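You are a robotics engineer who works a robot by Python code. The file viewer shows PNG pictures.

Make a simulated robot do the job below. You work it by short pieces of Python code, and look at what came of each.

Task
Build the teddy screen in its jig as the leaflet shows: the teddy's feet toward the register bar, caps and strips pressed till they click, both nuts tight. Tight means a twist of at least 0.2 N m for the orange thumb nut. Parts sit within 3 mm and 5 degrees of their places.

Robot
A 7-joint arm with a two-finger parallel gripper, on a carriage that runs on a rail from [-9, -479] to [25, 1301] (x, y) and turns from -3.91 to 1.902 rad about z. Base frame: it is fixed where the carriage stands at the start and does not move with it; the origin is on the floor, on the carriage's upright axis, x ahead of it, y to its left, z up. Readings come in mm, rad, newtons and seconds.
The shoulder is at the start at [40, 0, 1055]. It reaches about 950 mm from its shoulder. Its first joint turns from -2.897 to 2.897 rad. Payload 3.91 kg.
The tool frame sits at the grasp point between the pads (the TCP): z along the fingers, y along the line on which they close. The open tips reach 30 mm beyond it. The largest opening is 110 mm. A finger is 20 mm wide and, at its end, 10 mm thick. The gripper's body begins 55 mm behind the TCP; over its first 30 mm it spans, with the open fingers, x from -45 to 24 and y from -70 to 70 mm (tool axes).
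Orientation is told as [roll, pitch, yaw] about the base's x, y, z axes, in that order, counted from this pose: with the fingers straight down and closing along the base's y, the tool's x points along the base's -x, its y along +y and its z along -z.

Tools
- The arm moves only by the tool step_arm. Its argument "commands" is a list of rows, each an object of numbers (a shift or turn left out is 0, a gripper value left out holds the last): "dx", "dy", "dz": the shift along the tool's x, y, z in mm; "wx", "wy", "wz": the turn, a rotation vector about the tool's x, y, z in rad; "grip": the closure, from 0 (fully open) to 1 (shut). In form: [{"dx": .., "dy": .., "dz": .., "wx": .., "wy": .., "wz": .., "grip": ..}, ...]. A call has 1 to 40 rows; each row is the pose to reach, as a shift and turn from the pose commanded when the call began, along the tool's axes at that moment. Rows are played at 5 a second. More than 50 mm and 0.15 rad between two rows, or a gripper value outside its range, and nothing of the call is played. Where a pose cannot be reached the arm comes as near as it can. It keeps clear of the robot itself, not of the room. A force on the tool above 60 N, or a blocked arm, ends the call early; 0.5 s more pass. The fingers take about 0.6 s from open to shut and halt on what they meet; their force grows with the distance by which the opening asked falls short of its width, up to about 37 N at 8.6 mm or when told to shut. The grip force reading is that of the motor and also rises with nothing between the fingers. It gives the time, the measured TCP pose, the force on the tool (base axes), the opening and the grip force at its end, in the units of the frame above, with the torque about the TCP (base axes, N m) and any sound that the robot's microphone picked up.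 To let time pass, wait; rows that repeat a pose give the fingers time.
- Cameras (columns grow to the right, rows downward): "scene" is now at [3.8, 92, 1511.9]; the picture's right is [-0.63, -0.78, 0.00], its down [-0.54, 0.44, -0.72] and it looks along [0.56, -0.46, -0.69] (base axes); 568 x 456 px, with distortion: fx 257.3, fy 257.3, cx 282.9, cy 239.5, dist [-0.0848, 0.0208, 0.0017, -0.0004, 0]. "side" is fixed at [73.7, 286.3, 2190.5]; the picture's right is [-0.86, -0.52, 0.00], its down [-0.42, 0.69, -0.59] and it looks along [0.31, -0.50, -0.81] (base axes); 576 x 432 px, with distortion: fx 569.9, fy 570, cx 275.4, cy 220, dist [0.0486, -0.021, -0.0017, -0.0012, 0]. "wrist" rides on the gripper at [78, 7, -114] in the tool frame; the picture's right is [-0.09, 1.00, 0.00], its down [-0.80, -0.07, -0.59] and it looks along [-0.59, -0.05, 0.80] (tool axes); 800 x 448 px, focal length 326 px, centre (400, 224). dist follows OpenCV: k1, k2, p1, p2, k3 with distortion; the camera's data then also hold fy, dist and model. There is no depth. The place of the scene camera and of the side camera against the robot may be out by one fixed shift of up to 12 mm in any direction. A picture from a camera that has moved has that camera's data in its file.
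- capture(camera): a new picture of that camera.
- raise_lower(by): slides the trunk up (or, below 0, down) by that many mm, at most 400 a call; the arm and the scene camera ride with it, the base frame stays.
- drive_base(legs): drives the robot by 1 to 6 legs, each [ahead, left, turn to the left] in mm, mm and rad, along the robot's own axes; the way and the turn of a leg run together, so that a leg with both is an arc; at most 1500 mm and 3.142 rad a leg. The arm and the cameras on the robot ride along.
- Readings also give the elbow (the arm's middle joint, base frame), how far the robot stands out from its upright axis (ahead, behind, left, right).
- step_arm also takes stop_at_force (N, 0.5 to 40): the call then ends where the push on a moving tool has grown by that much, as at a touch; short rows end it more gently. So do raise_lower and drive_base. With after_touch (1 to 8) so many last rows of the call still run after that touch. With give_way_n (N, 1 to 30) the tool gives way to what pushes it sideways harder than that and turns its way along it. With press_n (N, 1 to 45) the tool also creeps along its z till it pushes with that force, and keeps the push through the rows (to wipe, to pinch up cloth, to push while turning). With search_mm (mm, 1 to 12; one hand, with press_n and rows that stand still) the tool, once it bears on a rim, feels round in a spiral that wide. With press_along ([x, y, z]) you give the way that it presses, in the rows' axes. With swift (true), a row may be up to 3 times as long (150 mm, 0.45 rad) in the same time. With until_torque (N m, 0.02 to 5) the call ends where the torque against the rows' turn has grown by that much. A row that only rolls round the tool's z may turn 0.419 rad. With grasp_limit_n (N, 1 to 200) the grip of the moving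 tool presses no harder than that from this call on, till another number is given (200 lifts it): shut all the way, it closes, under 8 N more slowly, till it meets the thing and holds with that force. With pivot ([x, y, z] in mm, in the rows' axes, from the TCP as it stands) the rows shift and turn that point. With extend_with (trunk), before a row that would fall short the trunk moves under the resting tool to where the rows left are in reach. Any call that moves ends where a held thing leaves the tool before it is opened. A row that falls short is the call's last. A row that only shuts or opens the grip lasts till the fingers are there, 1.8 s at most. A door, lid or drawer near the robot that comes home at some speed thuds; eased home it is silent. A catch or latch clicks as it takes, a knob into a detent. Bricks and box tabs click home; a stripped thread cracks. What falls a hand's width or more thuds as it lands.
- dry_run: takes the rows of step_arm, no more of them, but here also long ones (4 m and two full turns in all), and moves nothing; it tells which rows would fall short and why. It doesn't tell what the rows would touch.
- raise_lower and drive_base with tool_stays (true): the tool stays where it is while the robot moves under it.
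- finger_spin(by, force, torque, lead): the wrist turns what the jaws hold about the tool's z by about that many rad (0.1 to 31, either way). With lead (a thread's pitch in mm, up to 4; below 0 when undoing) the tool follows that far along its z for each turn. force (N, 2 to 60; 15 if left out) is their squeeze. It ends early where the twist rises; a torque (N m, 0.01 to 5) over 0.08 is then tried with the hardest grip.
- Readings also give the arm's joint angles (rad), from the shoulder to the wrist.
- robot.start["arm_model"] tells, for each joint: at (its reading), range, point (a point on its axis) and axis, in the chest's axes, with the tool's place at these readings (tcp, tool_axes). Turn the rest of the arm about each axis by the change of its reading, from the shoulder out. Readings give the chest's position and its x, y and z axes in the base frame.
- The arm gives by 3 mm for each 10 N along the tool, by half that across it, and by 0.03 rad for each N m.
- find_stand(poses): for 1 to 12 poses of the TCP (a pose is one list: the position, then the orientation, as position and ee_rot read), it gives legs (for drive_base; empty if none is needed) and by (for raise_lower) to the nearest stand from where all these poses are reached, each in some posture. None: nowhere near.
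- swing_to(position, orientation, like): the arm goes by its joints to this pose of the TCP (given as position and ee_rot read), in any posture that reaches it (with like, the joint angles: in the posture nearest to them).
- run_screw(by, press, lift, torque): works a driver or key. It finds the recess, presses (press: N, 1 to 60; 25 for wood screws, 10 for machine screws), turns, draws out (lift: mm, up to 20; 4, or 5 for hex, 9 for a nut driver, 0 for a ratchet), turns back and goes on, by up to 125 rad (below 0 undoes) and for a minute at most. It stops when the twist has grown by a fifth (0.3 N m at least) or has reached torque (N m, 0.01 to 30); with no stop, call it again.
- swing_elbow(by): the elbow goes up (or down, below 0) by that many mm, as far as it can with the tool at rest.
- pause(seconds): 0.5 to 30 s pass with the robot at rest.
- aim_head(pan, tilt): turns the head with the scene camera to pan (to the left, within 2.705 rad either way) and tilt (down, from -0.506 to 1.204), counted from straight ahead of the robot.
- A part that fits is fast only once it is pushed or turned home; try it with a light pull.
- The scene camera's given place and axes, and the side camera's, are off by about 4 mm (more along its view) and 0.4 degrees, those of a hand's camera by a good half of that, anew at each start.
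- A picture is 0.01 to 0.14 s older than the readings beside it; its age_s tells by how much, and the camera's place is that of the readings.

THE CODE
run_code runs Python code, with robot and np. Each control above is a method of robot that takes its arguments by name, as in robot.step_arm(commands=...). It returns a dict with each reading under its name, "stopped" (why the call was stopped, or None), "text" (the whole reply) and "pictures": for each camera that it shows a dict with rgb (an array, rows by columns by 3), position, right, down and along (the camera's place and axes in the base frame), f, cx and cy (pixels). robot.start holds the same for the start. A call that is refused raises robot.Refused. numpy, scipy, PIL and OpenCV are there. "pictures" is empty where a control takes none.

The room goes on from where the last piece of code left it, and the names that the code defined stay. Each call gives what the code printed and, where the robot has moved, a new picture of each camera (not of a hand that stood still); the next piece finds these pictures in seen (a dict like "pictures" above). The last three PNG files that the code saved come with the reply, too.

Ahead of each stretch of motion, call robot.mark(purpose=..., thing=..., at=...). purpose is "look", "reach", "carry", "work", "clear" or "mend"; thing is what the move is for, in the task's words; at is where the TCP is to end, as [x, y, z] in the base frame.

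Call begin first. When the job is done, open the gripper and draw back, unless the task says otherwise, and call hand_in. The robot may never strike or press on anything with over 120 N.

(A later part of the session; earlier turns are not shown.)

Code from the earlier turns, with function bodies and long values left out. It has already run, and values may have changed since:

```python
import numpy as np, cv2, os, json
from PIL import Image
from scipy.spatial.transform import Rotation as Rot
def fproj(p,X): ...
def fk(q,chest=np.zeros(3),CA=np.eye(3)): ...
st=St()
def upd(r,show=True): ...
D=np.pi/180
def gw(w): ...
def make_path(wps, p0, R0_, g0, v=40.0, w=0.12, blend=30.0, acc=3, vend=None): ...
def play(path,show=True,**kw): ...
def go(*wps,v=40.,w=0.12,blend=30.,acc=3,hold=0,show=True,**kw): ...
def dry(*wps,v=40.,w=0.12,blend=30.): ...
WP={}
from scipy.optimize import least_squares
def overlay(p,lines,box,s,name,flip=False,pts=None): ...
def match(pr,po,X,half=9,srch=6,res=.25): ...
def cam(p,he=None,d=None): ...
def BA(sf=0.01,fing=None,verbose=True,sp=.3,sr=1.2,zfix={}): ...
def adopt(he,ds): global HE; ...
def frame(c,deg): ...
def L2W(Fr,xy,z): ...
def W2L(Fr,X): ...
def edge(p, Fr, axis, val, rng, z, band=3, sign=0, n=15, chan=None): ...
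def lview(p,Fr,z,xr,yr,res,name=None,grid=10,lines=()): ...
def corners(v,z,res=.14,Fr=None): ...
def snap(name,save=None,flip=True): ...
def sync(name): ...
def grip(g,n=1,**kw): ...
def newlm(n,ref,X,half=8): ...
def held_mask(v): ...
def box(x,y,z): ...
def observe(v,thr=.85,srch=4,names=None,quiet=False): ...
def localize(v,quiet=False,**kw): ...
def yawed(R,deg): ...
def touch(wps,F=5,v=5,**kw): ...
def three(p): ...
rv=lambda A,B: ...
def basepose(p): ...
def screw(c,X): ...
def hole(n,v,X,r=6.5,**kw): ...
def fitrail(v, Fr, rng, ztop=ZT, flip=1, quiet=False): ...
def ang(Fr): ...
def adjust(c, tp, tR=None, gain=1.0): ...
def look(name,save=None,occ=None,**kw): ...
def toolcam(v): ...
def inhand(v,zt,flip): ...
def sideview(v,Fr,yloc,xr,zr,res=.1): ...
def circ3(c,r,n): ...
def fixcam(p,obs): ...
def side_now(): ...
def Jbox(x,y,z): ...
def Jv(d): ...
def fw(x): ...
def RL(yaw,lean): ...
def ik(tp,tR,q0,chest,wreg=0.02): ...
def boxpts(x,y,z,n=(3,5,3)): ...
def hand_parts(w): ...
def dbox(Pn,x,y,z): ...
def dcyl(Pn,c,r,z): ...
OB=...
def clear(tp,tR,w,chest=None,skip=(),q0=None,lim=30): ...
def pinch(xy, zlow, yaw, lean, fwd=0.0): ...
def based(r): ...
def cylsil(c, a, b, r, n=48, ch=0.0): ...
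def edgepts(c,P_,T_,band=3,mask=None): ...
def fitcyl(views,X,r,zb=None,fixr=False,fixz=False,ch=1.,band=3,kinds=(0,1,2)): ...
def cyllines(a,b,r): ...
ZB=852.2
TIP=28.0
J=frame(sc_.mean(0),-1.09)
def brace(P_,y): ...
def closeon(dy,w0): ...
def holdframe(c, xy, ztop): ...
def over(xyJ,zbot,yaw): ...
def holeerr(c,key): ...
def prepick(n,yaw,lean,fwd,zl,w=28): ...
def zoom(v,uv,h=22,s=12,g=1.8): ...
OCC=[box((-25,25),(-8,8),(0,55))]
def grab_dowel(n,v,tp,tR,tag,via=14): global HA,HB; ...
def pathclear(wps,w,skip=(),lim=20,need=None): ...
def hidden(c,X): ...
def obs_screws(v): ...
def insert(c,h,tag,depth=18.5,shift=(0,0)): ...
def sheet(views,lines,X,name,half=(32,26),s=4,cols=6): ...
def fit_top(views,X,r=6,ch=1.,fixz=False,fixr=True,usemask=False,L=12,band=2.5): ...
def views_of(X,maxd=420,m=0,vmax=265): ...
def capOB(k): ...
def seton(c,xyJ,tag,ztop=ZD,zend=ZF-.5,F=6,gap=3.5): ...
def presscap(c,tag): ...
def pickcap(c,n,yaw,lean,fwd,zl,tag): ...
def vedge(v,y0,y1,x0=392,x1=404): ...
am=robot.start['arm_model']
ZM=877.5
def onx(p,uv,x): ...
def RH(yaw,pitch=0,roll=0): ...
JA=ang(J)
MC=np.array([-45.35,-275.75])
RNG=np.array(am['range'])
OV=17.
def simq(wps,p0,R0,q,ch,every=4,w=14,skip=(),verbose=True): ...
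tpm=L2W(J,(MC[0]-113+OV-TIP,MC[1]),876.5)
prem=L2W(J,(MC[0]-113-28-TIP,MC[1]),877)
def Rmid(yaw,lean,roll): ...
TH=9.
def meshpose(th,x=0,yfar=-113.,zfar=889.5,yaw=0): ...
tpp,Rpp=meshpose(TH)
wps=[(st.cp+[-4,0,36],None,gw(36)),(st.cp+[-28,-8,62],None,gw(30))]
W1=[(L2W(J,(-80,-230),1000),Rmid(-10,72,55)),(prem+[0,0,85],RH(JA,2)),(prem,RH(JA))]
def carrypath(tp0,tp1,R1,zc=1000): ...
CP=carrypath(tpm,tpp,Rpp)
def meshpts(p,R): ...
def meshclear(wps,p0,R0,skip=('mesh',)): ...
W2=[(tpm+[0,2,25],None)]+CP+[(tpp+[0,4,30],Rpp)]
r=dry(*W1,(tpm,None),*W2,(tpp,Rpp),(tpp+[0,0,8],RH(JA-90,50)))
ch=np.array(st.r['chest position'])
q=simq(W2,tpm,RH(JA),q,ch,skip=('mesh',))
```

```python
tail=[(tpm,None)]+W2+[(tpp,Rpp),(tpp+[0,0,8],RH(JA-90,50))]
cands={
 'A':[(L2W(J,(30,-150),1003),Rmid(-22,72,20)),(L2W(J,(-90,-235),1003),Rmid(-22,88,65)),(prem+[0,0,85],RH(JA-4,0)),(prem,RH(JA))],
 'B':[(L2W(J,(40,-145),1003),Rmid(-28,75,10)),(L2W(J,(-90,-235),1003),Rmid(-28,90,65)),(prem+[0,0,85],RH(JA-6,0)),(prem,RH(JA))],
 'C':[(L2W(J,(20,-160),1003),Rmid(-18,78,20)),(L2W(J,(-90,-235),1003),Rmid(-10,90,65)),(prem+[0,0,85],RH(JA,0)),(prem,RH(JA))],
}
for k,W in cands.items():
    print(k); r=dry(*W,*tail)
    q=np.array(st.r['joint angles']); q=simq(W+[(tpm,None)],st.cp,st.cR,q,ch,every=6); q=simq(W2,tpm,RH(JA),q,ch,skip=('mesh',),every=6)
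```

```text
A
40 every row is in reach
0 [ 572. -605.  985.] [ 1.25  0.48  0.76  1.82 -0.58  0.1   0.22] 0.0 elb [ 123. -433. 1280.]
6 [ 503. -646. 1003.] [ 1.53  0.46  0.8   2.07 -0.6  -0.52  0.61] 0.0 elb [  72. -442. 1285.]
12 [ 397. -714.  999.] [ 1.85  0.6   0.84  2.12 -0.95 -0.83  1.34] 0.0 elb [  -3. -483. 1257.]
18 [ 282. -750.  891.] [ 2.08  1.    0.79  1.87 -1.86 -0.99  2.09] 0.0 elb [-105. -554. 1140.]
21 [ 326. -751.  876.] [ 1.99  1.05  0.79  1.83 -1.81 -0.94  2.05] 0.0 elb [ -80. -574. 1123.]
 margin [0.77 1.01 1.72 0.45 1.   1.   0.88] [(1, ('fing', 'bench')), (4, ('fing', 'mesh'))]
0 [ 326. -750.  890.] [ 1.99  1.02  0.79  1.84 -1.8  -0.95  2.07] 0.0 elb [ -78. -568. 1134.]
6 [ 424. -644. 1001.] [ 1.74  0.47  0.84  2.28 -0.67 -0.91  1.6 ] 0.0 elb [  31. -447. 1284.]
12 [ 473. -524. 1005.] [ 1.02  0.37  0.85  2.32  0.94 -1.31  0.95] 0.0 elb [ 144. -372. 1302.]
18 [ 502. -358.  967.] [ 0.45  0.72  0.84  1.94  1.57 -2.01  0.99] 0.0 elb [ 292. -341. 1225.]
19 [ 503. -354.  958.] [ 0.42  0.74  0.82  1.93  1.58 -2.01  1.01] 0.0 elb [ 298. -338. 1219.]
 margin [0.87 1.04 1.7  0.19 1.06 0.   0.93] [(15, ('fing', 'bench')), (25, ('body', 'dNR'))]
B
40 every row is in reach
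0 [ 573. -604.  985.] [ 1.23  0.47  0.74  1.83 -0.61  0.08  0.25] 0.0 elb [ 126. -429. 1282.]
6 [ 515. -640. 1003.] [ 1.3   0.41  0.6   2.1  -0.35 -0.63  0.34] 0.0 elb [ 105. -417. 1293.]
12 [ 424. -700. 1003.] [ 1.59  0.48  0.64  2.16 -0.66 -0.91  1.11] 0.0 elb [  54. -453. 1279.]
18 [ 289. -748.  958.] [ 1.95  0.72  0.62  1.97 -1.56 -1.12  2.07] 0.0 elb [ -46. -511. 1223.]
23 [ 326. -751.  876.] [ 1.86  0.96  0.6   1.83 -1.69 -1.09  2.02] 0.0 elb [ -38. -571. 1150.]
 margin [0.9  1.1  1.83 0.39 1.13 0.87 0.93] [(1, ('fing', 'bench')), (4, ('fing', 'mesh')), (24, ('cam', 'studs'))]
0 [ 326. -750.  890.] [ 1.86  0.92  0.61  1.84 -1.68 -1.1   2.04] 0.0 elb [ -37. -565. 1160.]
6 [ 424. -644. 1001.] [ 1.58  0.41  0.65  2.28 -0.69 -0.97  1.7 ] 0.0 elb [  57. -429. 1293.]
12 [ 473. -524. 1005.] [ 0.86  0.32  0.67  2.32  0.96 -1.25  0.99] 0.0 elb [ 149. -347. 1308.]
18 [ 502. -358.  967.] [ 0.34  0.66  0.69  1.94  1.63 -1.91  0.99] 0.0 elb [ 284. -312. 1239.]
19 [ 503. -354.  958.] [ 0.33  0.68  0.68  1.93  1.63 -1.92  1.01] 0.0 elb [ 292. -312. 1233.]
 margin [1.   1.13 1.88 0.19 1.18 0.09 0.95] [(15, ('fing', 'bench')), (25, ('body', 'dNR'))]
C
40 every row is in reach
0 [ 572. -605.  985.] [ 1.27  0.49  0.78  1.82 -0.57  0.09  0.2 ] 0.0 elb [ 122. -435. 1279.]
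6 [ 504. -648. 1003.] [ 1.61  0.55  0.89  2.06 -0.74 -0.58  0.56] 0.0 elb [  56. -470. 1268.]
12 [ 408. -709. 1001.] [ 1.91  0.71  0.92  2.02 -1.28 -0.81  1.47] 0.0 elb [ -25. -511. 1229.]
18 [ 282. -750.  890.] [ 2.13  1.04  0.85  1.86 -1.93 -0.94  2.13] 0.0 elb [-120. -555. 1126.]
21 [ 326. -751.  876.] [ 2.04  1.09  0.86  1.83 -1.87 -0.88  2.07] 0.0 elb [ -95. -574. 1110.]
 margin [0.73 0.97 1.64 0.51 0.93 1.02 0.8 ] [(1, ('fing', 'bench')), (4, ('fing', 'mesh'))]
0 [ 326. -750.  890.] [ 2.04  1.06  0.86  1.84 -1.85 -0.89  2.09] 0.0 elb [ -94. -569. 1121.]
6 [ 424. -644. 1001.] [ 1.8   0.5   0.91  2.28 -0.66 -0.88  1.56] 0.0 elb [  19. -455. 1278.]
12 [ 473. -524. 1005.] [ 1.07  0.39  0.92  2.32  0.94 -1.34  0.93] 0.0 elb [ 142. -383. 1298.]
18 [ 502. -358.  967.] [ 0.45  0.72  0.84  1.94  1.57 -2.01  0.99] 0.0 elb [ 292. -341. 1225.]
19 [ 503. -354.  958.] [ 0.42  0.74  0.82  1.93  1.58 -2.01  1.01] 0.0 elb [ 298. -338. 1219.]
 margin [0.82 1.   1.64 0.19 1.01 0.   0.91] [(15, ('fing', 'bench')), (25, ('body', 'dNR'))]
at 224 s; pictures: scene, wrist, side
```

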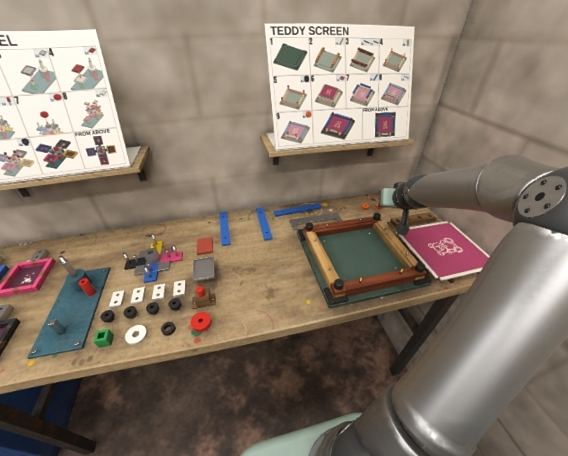

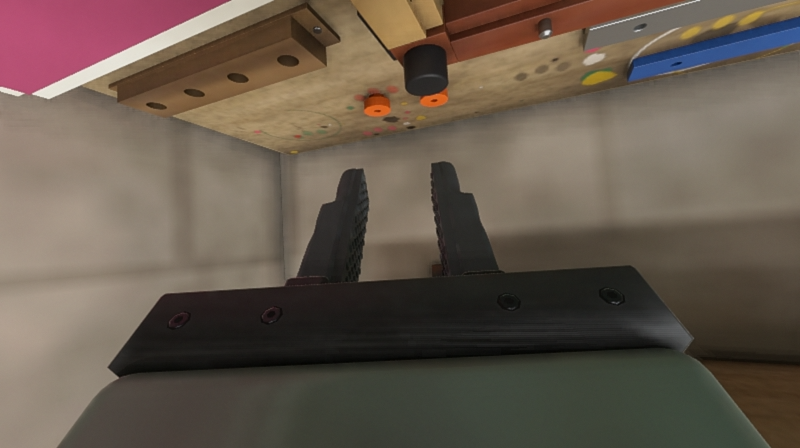

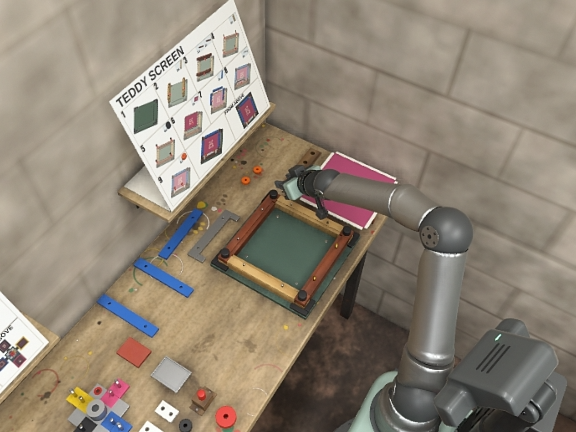

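```python
W=cands['A']; W=[(W[0][0],W[0][1],gw(22)),(W[1][0],W[1][1],gw(13))]+W[2:]
pathclear(W,None)
go(*W)
c=look('n2','a.png',occ=OCC)
print(W2L(J,c['t']),c['t'][2],c['R'].round(4).tolist())
```

```text
clear: [(8, ('fing', 'bench'))] q[2.08, 1.03, 0.78, 1.86, -1.89, -0.99, 2.08] e0.0 reach504
t 228.5 p [281.2, -750.1, 879.0] rpy [1.573, 0.0, -1.591] F [0.8, 0.2, -0.1] T [0.0, 0.01, -0.01] w 13.3 ff 0.0 stop None
    joints allow a turn about the tool's z of : [0.873, -0.524]
   meas-cmd [0.12 0.06 2.  ] [-0.0, -0.0022, -0.0012] q [2.217, 1.182, 1.005, 1.859, -2.096, -0.805, 2.196] elbow [-157.0, -554.1, 1079.4] chest [-4.8, -249.8, 953.6]
  snap n2 [ 280.86 -749.96  878.13] [ 90.13   0.02 -91.15] -cmd [-0.22  0.21  1.13] [ 0.3 -2.4 -1. ]
  loc n2 0 [ 280.86 -749.96  878.13] [ 90.13   0.02 -91.15] d None -cmd [-0.22  0.21  1.13]
[-214.57 -275.55] 878.1314266174471 [[0.02, -0.0024, 0.9998], [0.9998, -0.0003, -0.02], [0.0004, 1.0, 0.0023]]
at 228 s; pictures: scene, wrist, side, a.png
```

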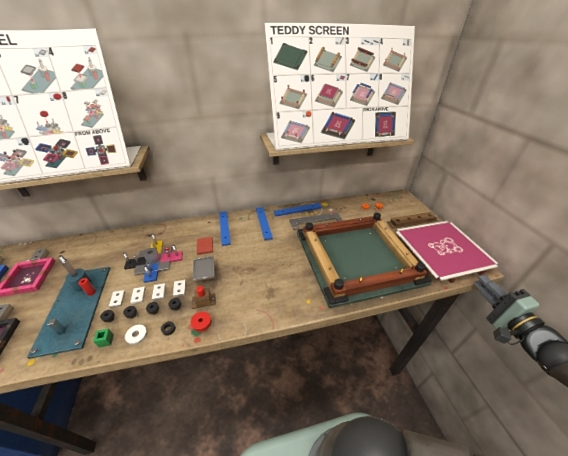

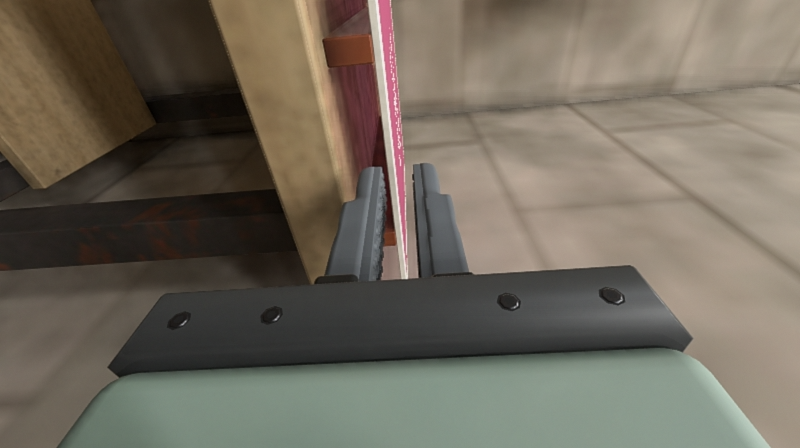

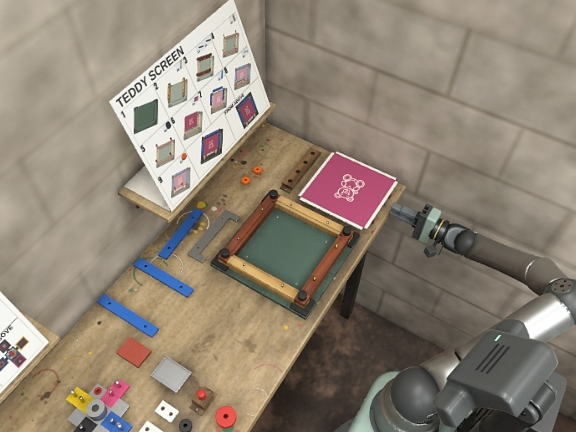

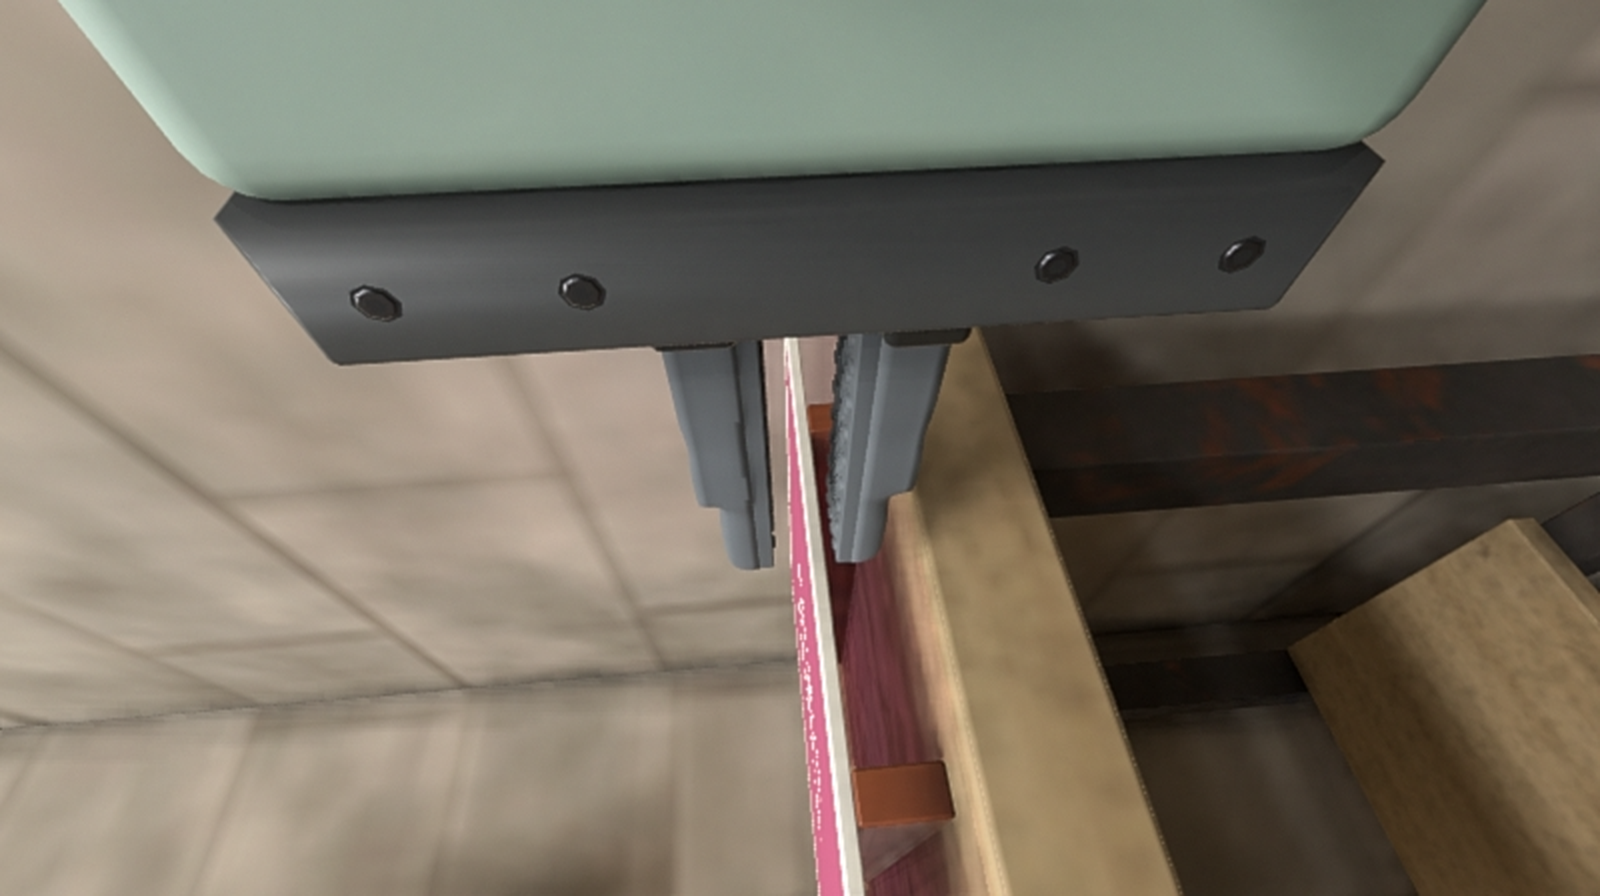

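```python
x0,x1,y0,y1=MC[0]-113,MC[0]+113,MC[1]-113,MC[1]+113
def seg(a,b): return np.array([L2W(J,a[:2],a[2]),L2W(J,b[:2],b[2])])
def dense(s,n=20): return s[0]+(s[1]-s[0])*np.linspace(0,1,n)[:,None]
ML=[seg((x0,y0+10,874.4),(x0,y1-10,874.4)),seg((x0,y0+10,ZM),(x0,y1-10,ZM)),seg((x0+9,y0+10,ZM),(x0+9,y1-10,ZM)),seg((x0+10,y0,ZM),(x1-10,y0,ZM)),seg((x1,y0+10,ZM),(x1,y1-10,ZM))]
for yy in (-215.75,-227.75,-323.75,-335.75): ML.append(seg((-159.9,yy,ZB),(-159.9,yy,874.4)))
ML.append(seg((-180.8,-400,ZB),(-180.8,-170,ZB)))
a=overlay(c,[dense(s) for s in ML],(300,0,440,110),7,None,flip=True); b_=overlay(c,[dense(s) for s in ML],(350,170,450,280),7,None,flip=True)
Image.fromarray(np.hstack([a,b_])).save('a.png')
```

```text
at 228 s; pictures: a.png
```

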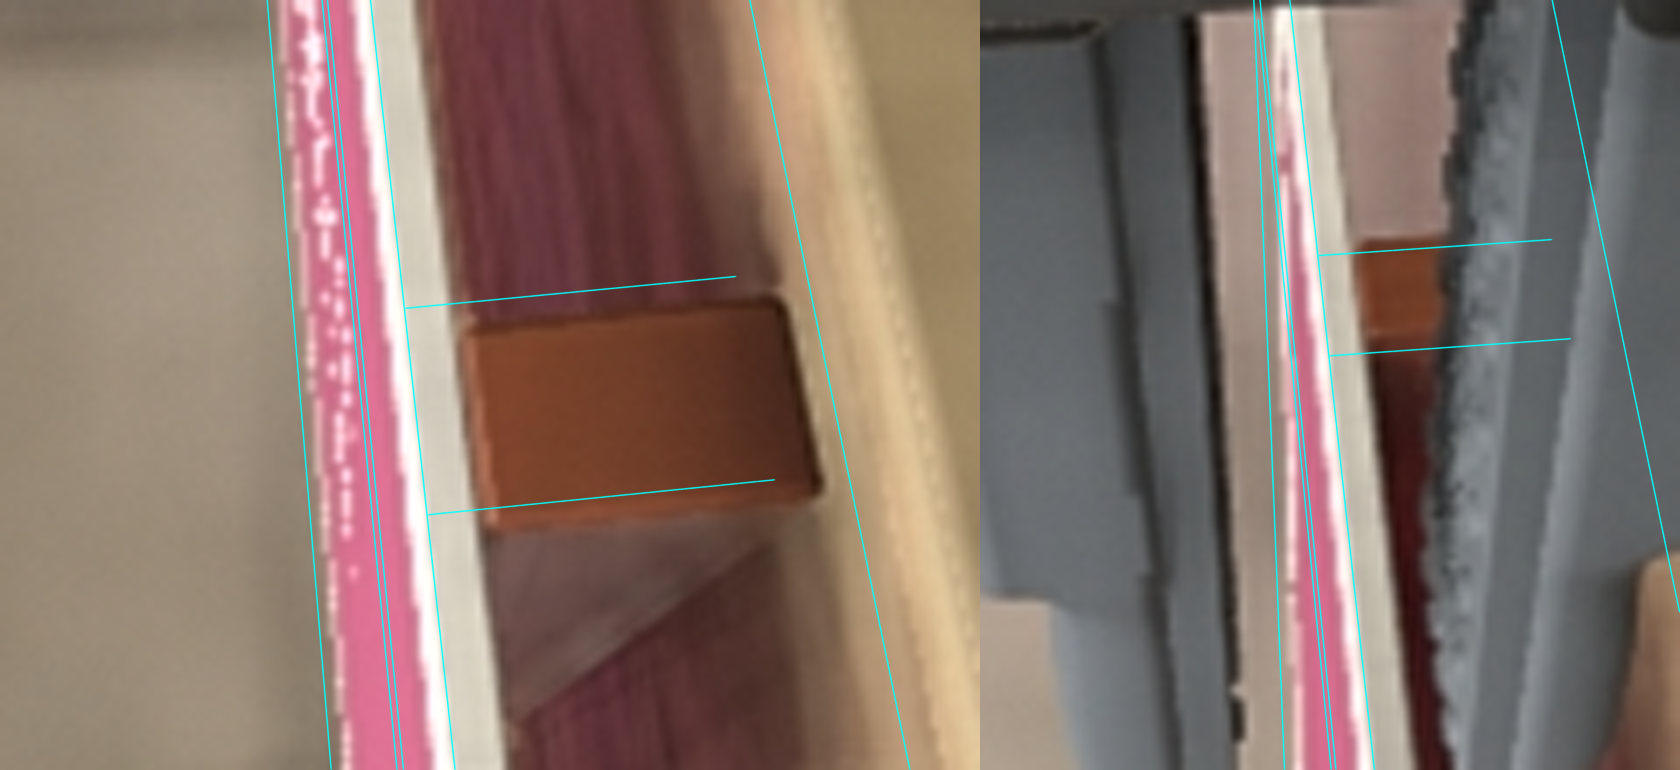

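```python
def segfit(c_,s,n=12,band=2.5,mask=None):
    P_=dense(s,n); T_=np.tile((s[1]-s[0])/np.linalg.norm(s[1]-s[0]),(n,1)); return P_,*edgepts(c_,P_,T_,band,mask)
ims=[]
RL_=lambda xr,ys:[dense(seg((xr,yy,ZB),(xr,yy,874.4))) for yy in ys]+[dense(seg((xr,ys[0],ZB),(xr,ys[1],ZB))),dense(seg((xr,ys[2],ZB),(xr,ys[3],ZB))),dense(seg((xr,ys[0],ZB),(xr+30,ys[0],ZB))),dense(seg((xr,ys[2],ZB),(xr+30,ys[2],ZB)))]
ys=(-215.2,-226.6,-325.0,-336.4)
sheet(['k3','k4a','k5','e7','e9'],RL_(-160,ys),L2W(J,(-160,-221),860),'a.png',half=(26,22),s=6,cols=5)
a=np.array(Image.open('a.png'))
sheet(['k3','k4a','k5','e7','e9'],RL_(-160,ys),L2W(J,(-160,-331),860),'a.png',half=(26,22),s=6,cols=5)
Image.fromarray(np.vstack([a,np.array(Image.open('a.png'))])).save('a.png')
```

```text
at 228 s; pictures: a.png
```

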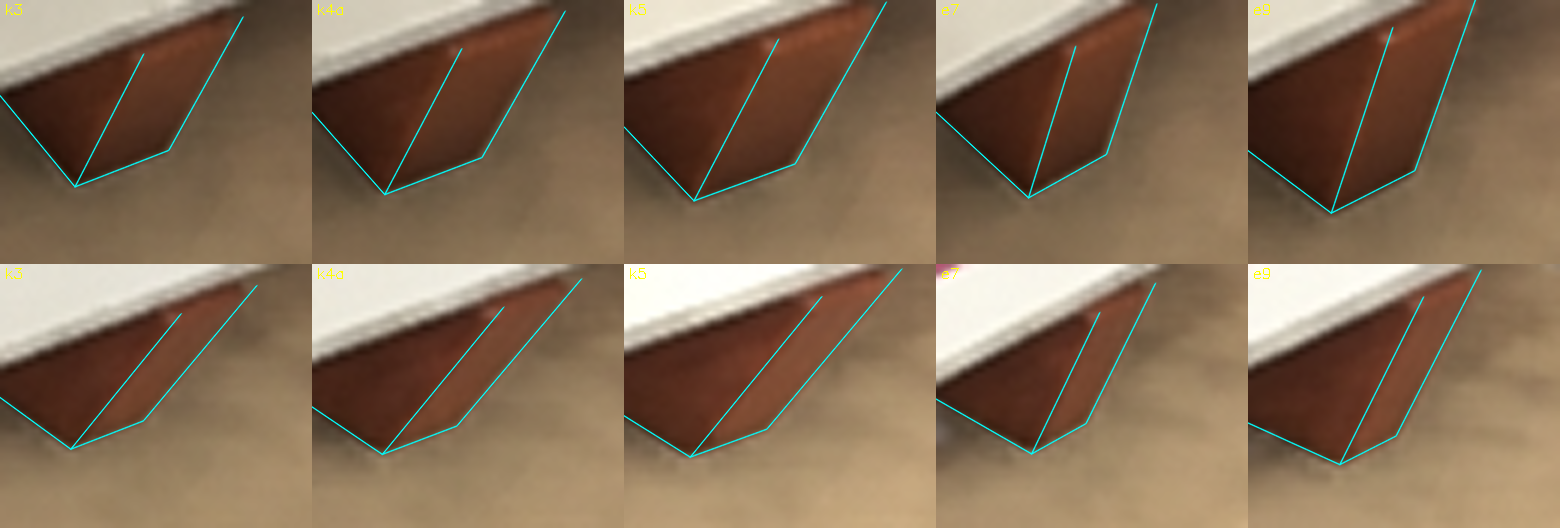

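```python
def locsegs(v,segs,d0=None,sp=1.5,sr=1.5,bands=(3,2,1.3,1.3),mask=True,verbose=True):
    d=np.zeros(6) if d0 is None else np.array(d0,float); m=held_mask(v) if mask else None
    for band in bands:
        c_=cam(v,None,d); E=[segfit(c_,s,n,band,m) for s,n in segs]
        def f(y):
            cy=cam(v,None,y)
            return np.concatenate([((fproj(cy,P_)-e)*nr).sum(1)*w/.3*np.sqrt(6/len(w)) for P_,e,nr,w in E]+[y/np.array([sp]*3+[sr]*3)])
        s_=least_squares(f,d,loss='soft_l1',f_scale=1.); d=s_.x
    c_=cam(v,None,d)
    if verbose:
        print('d',d,'+-',np.sqrt(np.diag(np.linalg.inv(s_.jac.T@s_.jac))))
        print('res',[(round(float(np.sum(((fproj(c_,P_)-e)*nr).sum(1)*w)/max(w.sum(),1e-6)),2),round(float(w.sum()),1)) for P_,e,nr,w in E])
    WP[v]['d']=d; return cam(v)
WP['n2']['occ']=[]
RS=[(seg((-158.6,-226.7,855),(-158.6,-226.7,872)),8),(seg((-159.0,-336.5,866),(-159.0,-336.5,873)),6),(seg((-159.2,-216.5,ZB+.4),(-159.2,-225.5,ZB+.4)),6)]
MS=[(seg((x0+.1,-205,874.4),(x0+.1,-214,874.4)),4),(seg((x0+.1,-229,874.4),(x0+.1,-322,874.4)),16),(seg((x0+.1,-340,874.4),(x0+.1,-365,874.4)),6),(seg((x1,-380,ZM),(x1,-215,ZM)),14),(seg((-130,y0,ZM),(50,y0,ZM)),14)]
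c=locsegs('n2',RS+MS,d0=(0,0,3.2,0,0,0),sp=2.5)
print(W2L(J,c['t']),c['t'][2],c['R'].round(4).tolist())
ML=[s for s,n in RS+MS]+[seg((-159.1,-215,ZB),(-159.1,-215,874.4)),seg((-159.1,-325,ZB),(-159.1,-325,874.4))]
a=overlay(c,[dense(s) for s in ML],(300,0,440,110),7,None,flip=True); b_=overlay(c,[dense(s) for s in ML],(350,170,450,280),7,None,flip=True)
Image.fromarray(np.hstack([a,b_])).save('a.png')
```

```text
d [ 3.65 -1.39  3.    1.89  5.34 -0.58] +- [0.3  0.11 0.08 0.67 0.69 1.55]
res [(-0.03, 7.8), (0.17, 2.0), (-0.11, 6.0), (0.11, 4.0), (-0.14, 9.0), (-0.06, 5.0), (-0.0, 14.0), (-0.2, 14.0)]
[-210.9  -276.87] 881.126839075891 [[0.0206, 0.003, 0.9998], [0.9998, -0.0022, -0.0206], [0.0022, 1.0, -0.003]]
at 228 s; pictures: a.png
```

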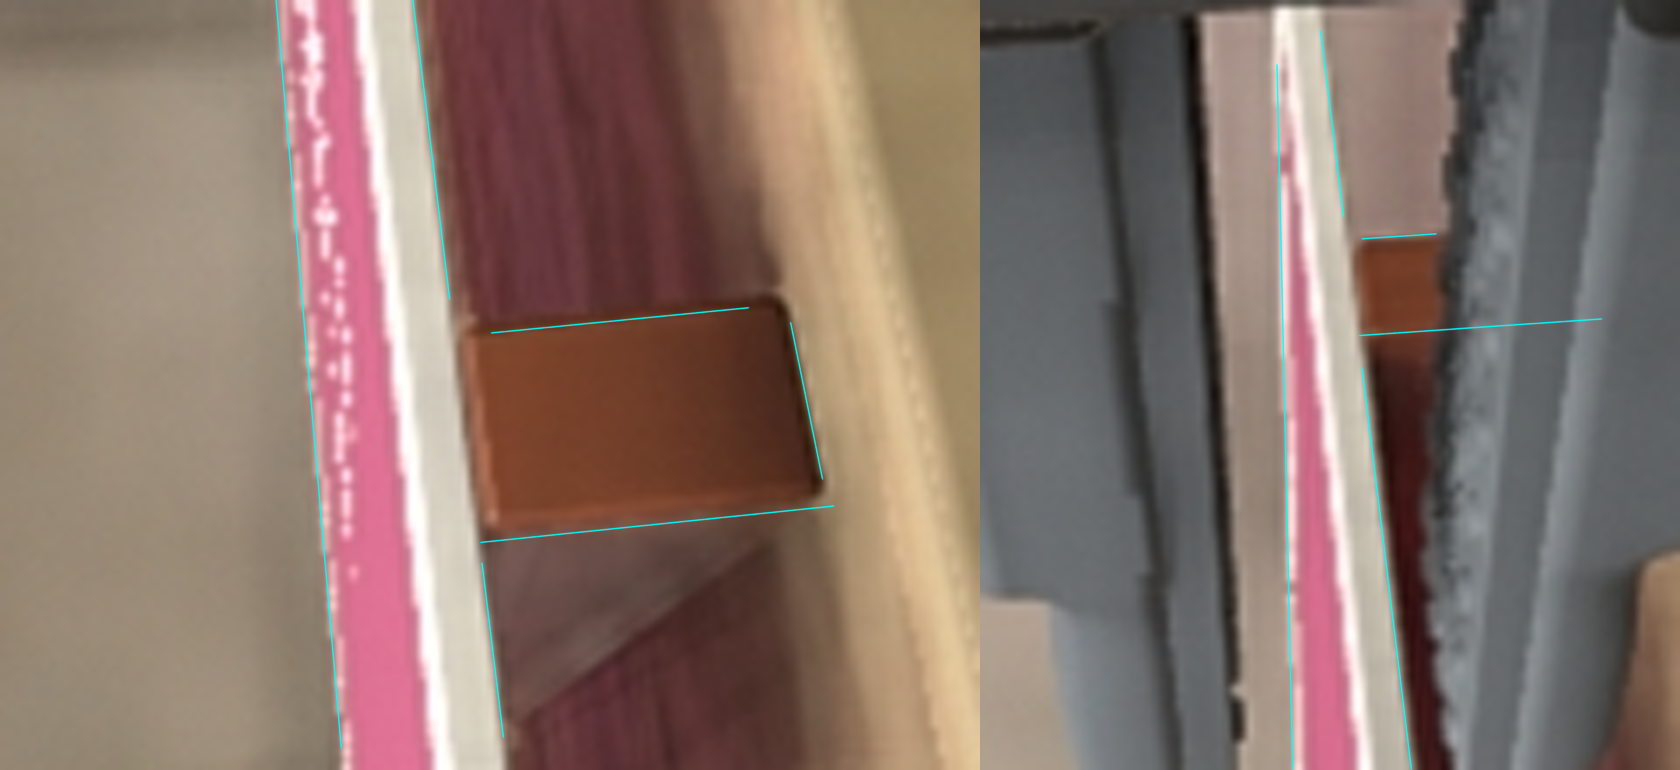

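```python
WP['n2']['d']=np.array([2.85,-.7,3.0,1.7,4.8,-.5]); c=cam('n2'); D2=WP['n2']['d'].copy()
tpm=L2W(J,(MC[0]-113+OV-TIP,MC[1]),876.8)
cp,cR=adjust(c,tpm,RH(JA))
d=cp-st.cp; print(d)
r=touch([(st.cp+d*[.3,1,1],cR),(cp,cR)],F=4,v=6)
p=snap('n3','b.png'); p['occ']=[]
RS=[(seg((-158.6,-226.7,855),(-158.6,-226.7,872)),8),(seg((-159.2,-216.5,ZB+.4),(-159.2,-225.5,ZB+.4)),6)]
WP['n3']['d']=D2.copy(); c=cam('n3')
print(W2L(J,c['t']),c['t'][2],c['R'].round(4).tolist())
ML=[s for s,n in RS+MS]+[seg((-158.6,-214.8,ZB),(-158.6,-214.8,874.4)),seg((-159.0,-336.5,866),(-159.0,-336.5,873))]
a=overlay(c,[dense(s) for s in ML],(290,0,440,110),7,None,flip=True); b_=overlay(c,[dense(s) for s in ML],(360,170,440,280),7,None,flip=True)
Image.fromarray(np.hstack([a,b_])).save('a.png')
```

```text
[42.36 -0.36 -4.33]
t 230.7 p [322.8, -750.4, 873.3] rpy [1.573, 0.0, -1.591] F [0.7, 0.2, 0.5] T [-0.01, 0.01, 0.03] w 13.3 ff 0.0 stop None
    joints allow a turn about the tool's z of : [0.873, -1.047]
  snap n3 [ 322.54 -751.18  872.46] [ 90.09   0.03 -91.17] -cmd [-0.9  -0.65 -0.21] [ 2.4  0.8 -2.9]
[-170.02 -276.62] 875.4617136931587 [[0.021, 0.0032, 0.9998], [0.9998, -0.0021, -0.0209], [0.002, 1.0, -0.0032]]
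at 231 s; pictures: scene, wrist, side, b.png, a.png
```

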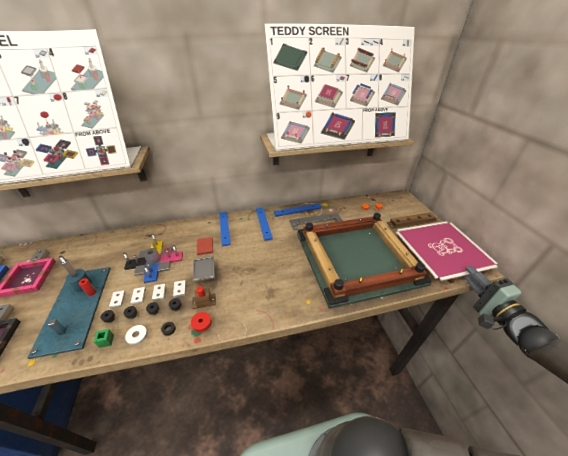

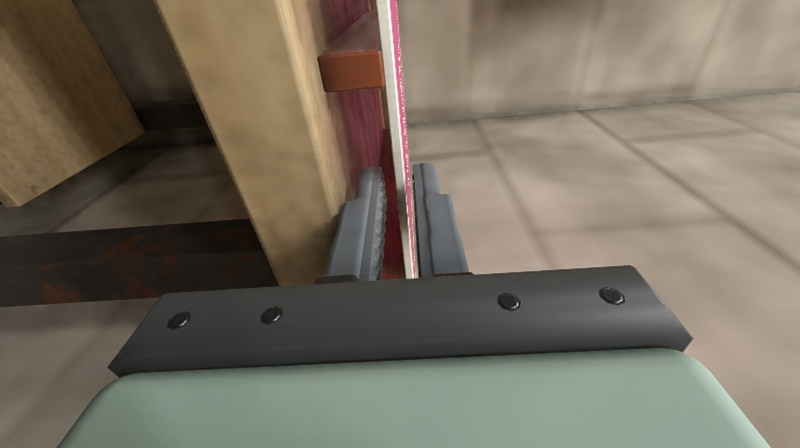

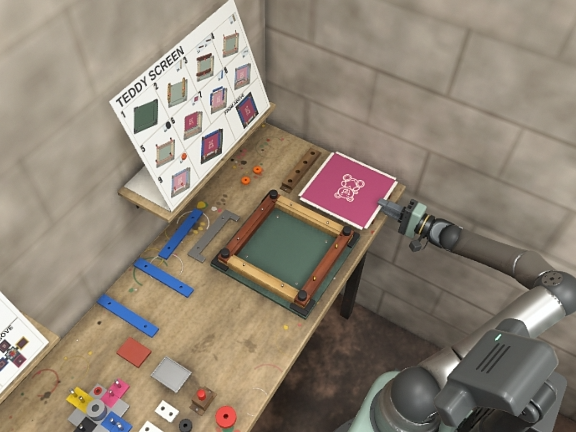

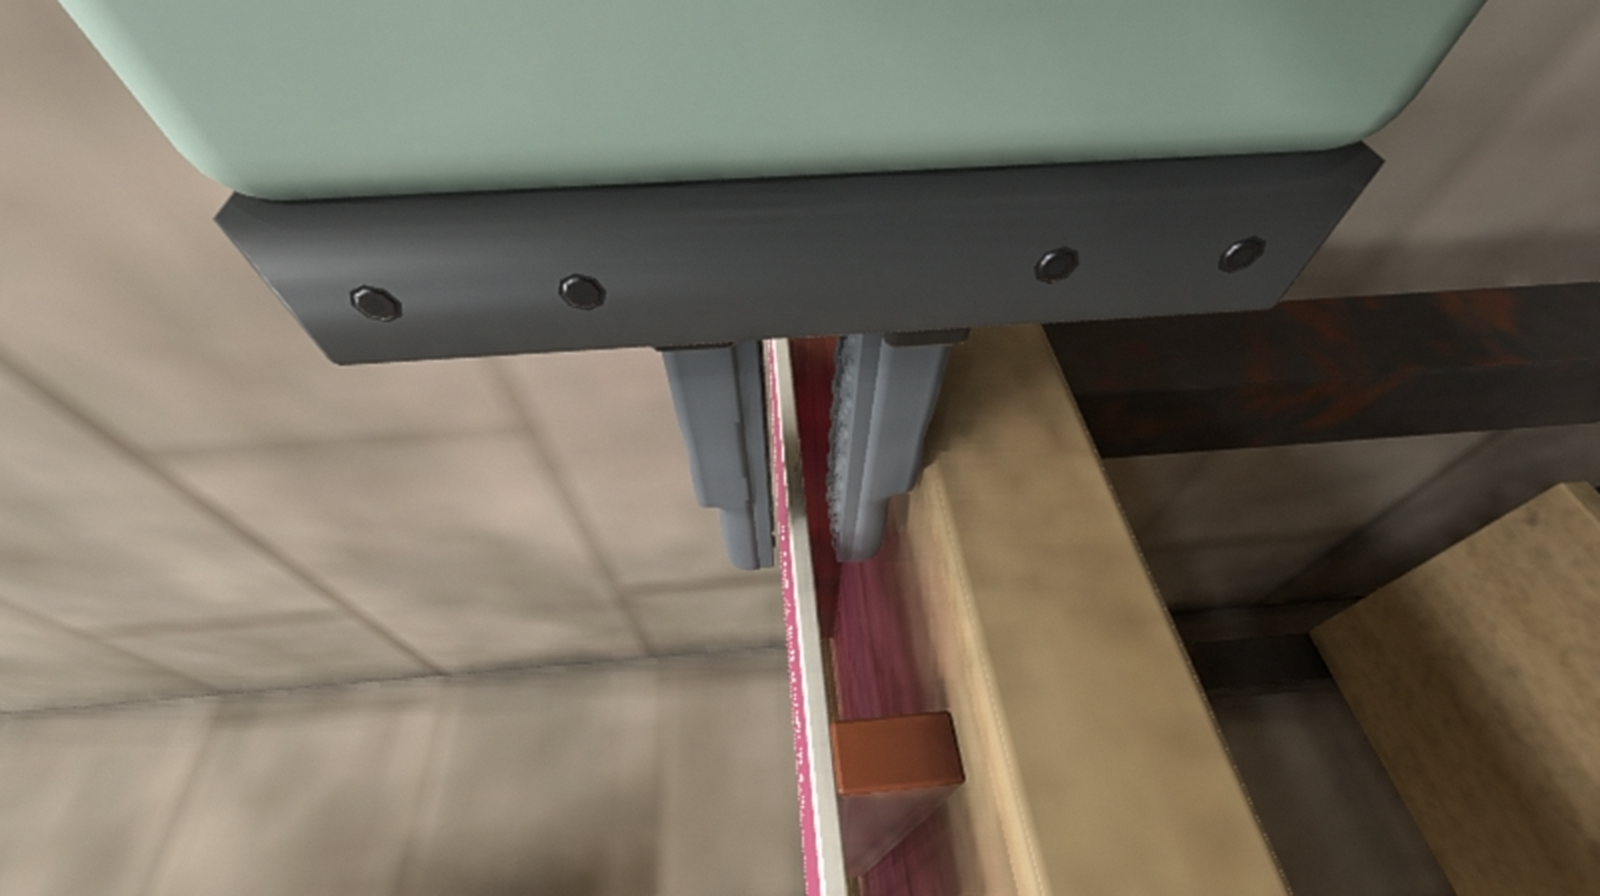

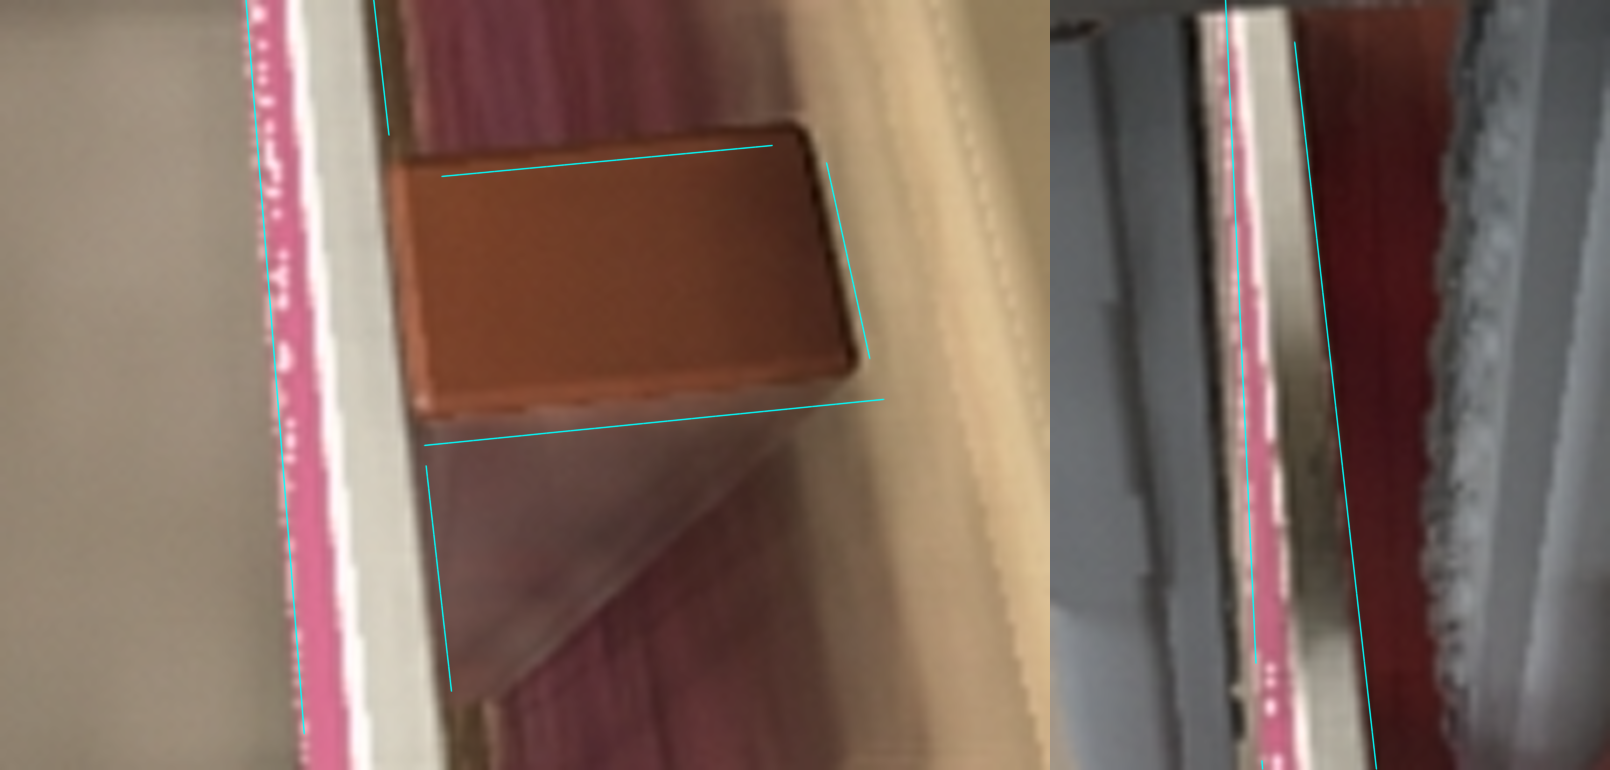

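```python
cp=st.cp+[0,0,1.3]
play([(cp,st.cR,st.grip),(cp,st.cR,gw(7)),(cp,st.cR,1.0),(cp,st.cR,1.0),(cp,st.cR,1.0)])
p=snap('n4','b.png'); p['occ']=[]
SC0=robot.capture(camera='scene')['pictures']['scene']; SD0=side_now()
WP['n4']['d']=D2+[0,1.1,-.6,0,0,0]; c=cam('n4')
print(W2L(J,c['t']),c['t'][2])
ML=[s for s,n in RS+MS]+[seg((-158.6,-214.8,ZB),(-158.6,-214.8,874.4)),seg((68.2,-324.9,ZB),(68.2,-324.9,874.4)),seg((-158,-215,ZB),(68,-215,ZB)),seg((-158,-325,ZB),(68,-325,ZB))]
a=overlay(c,[dense(s) for s in ML],(300,0,430,170),7,None,flip=True); b_=overlay(c,[],(300,0,430,170),7,None,flip=True)
Image.fromarray(np.hstack([a[:,:800],np.clip((b_[:,:800]/255.)**.7*255,0,255).astype(np.uint8)])).save('a.png')
```

```text
t 232.0 p [324.2, -751.0, 873.4] rpy [1.574, 0.0, -1.591] F [0.0, 0.0, 1.5] T [0.04, -0.08, -0.06] w 3.1 ff 36.9 stop None
    mean force : [0.06, 0.37, 0.74]
    joints allow a turn about the tool's z of : [0.873, -1.047]
   meas-cmd [ 0.76 -0.47 -0.57] [0.002, -0.0008, -0.0027] q [2.14, 1.225, 1.028, 1.836, -2.047, -0.735, 2.15] elbow [-131.3, -576.5, 1065.4] chest [-5.6, -251.0, 955.7]
  snap n4 [ 323.04 -751.    873.86] [ 90.23   0.02 -91.15] -cmd [-0.4  -0.47 -0.11] [ 2.3 -1.6 -2.4]
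[-169.54 -275.33] 876.2573944298209
at 232 s; pictures: scene, wrist, side, b.png, a.png
```

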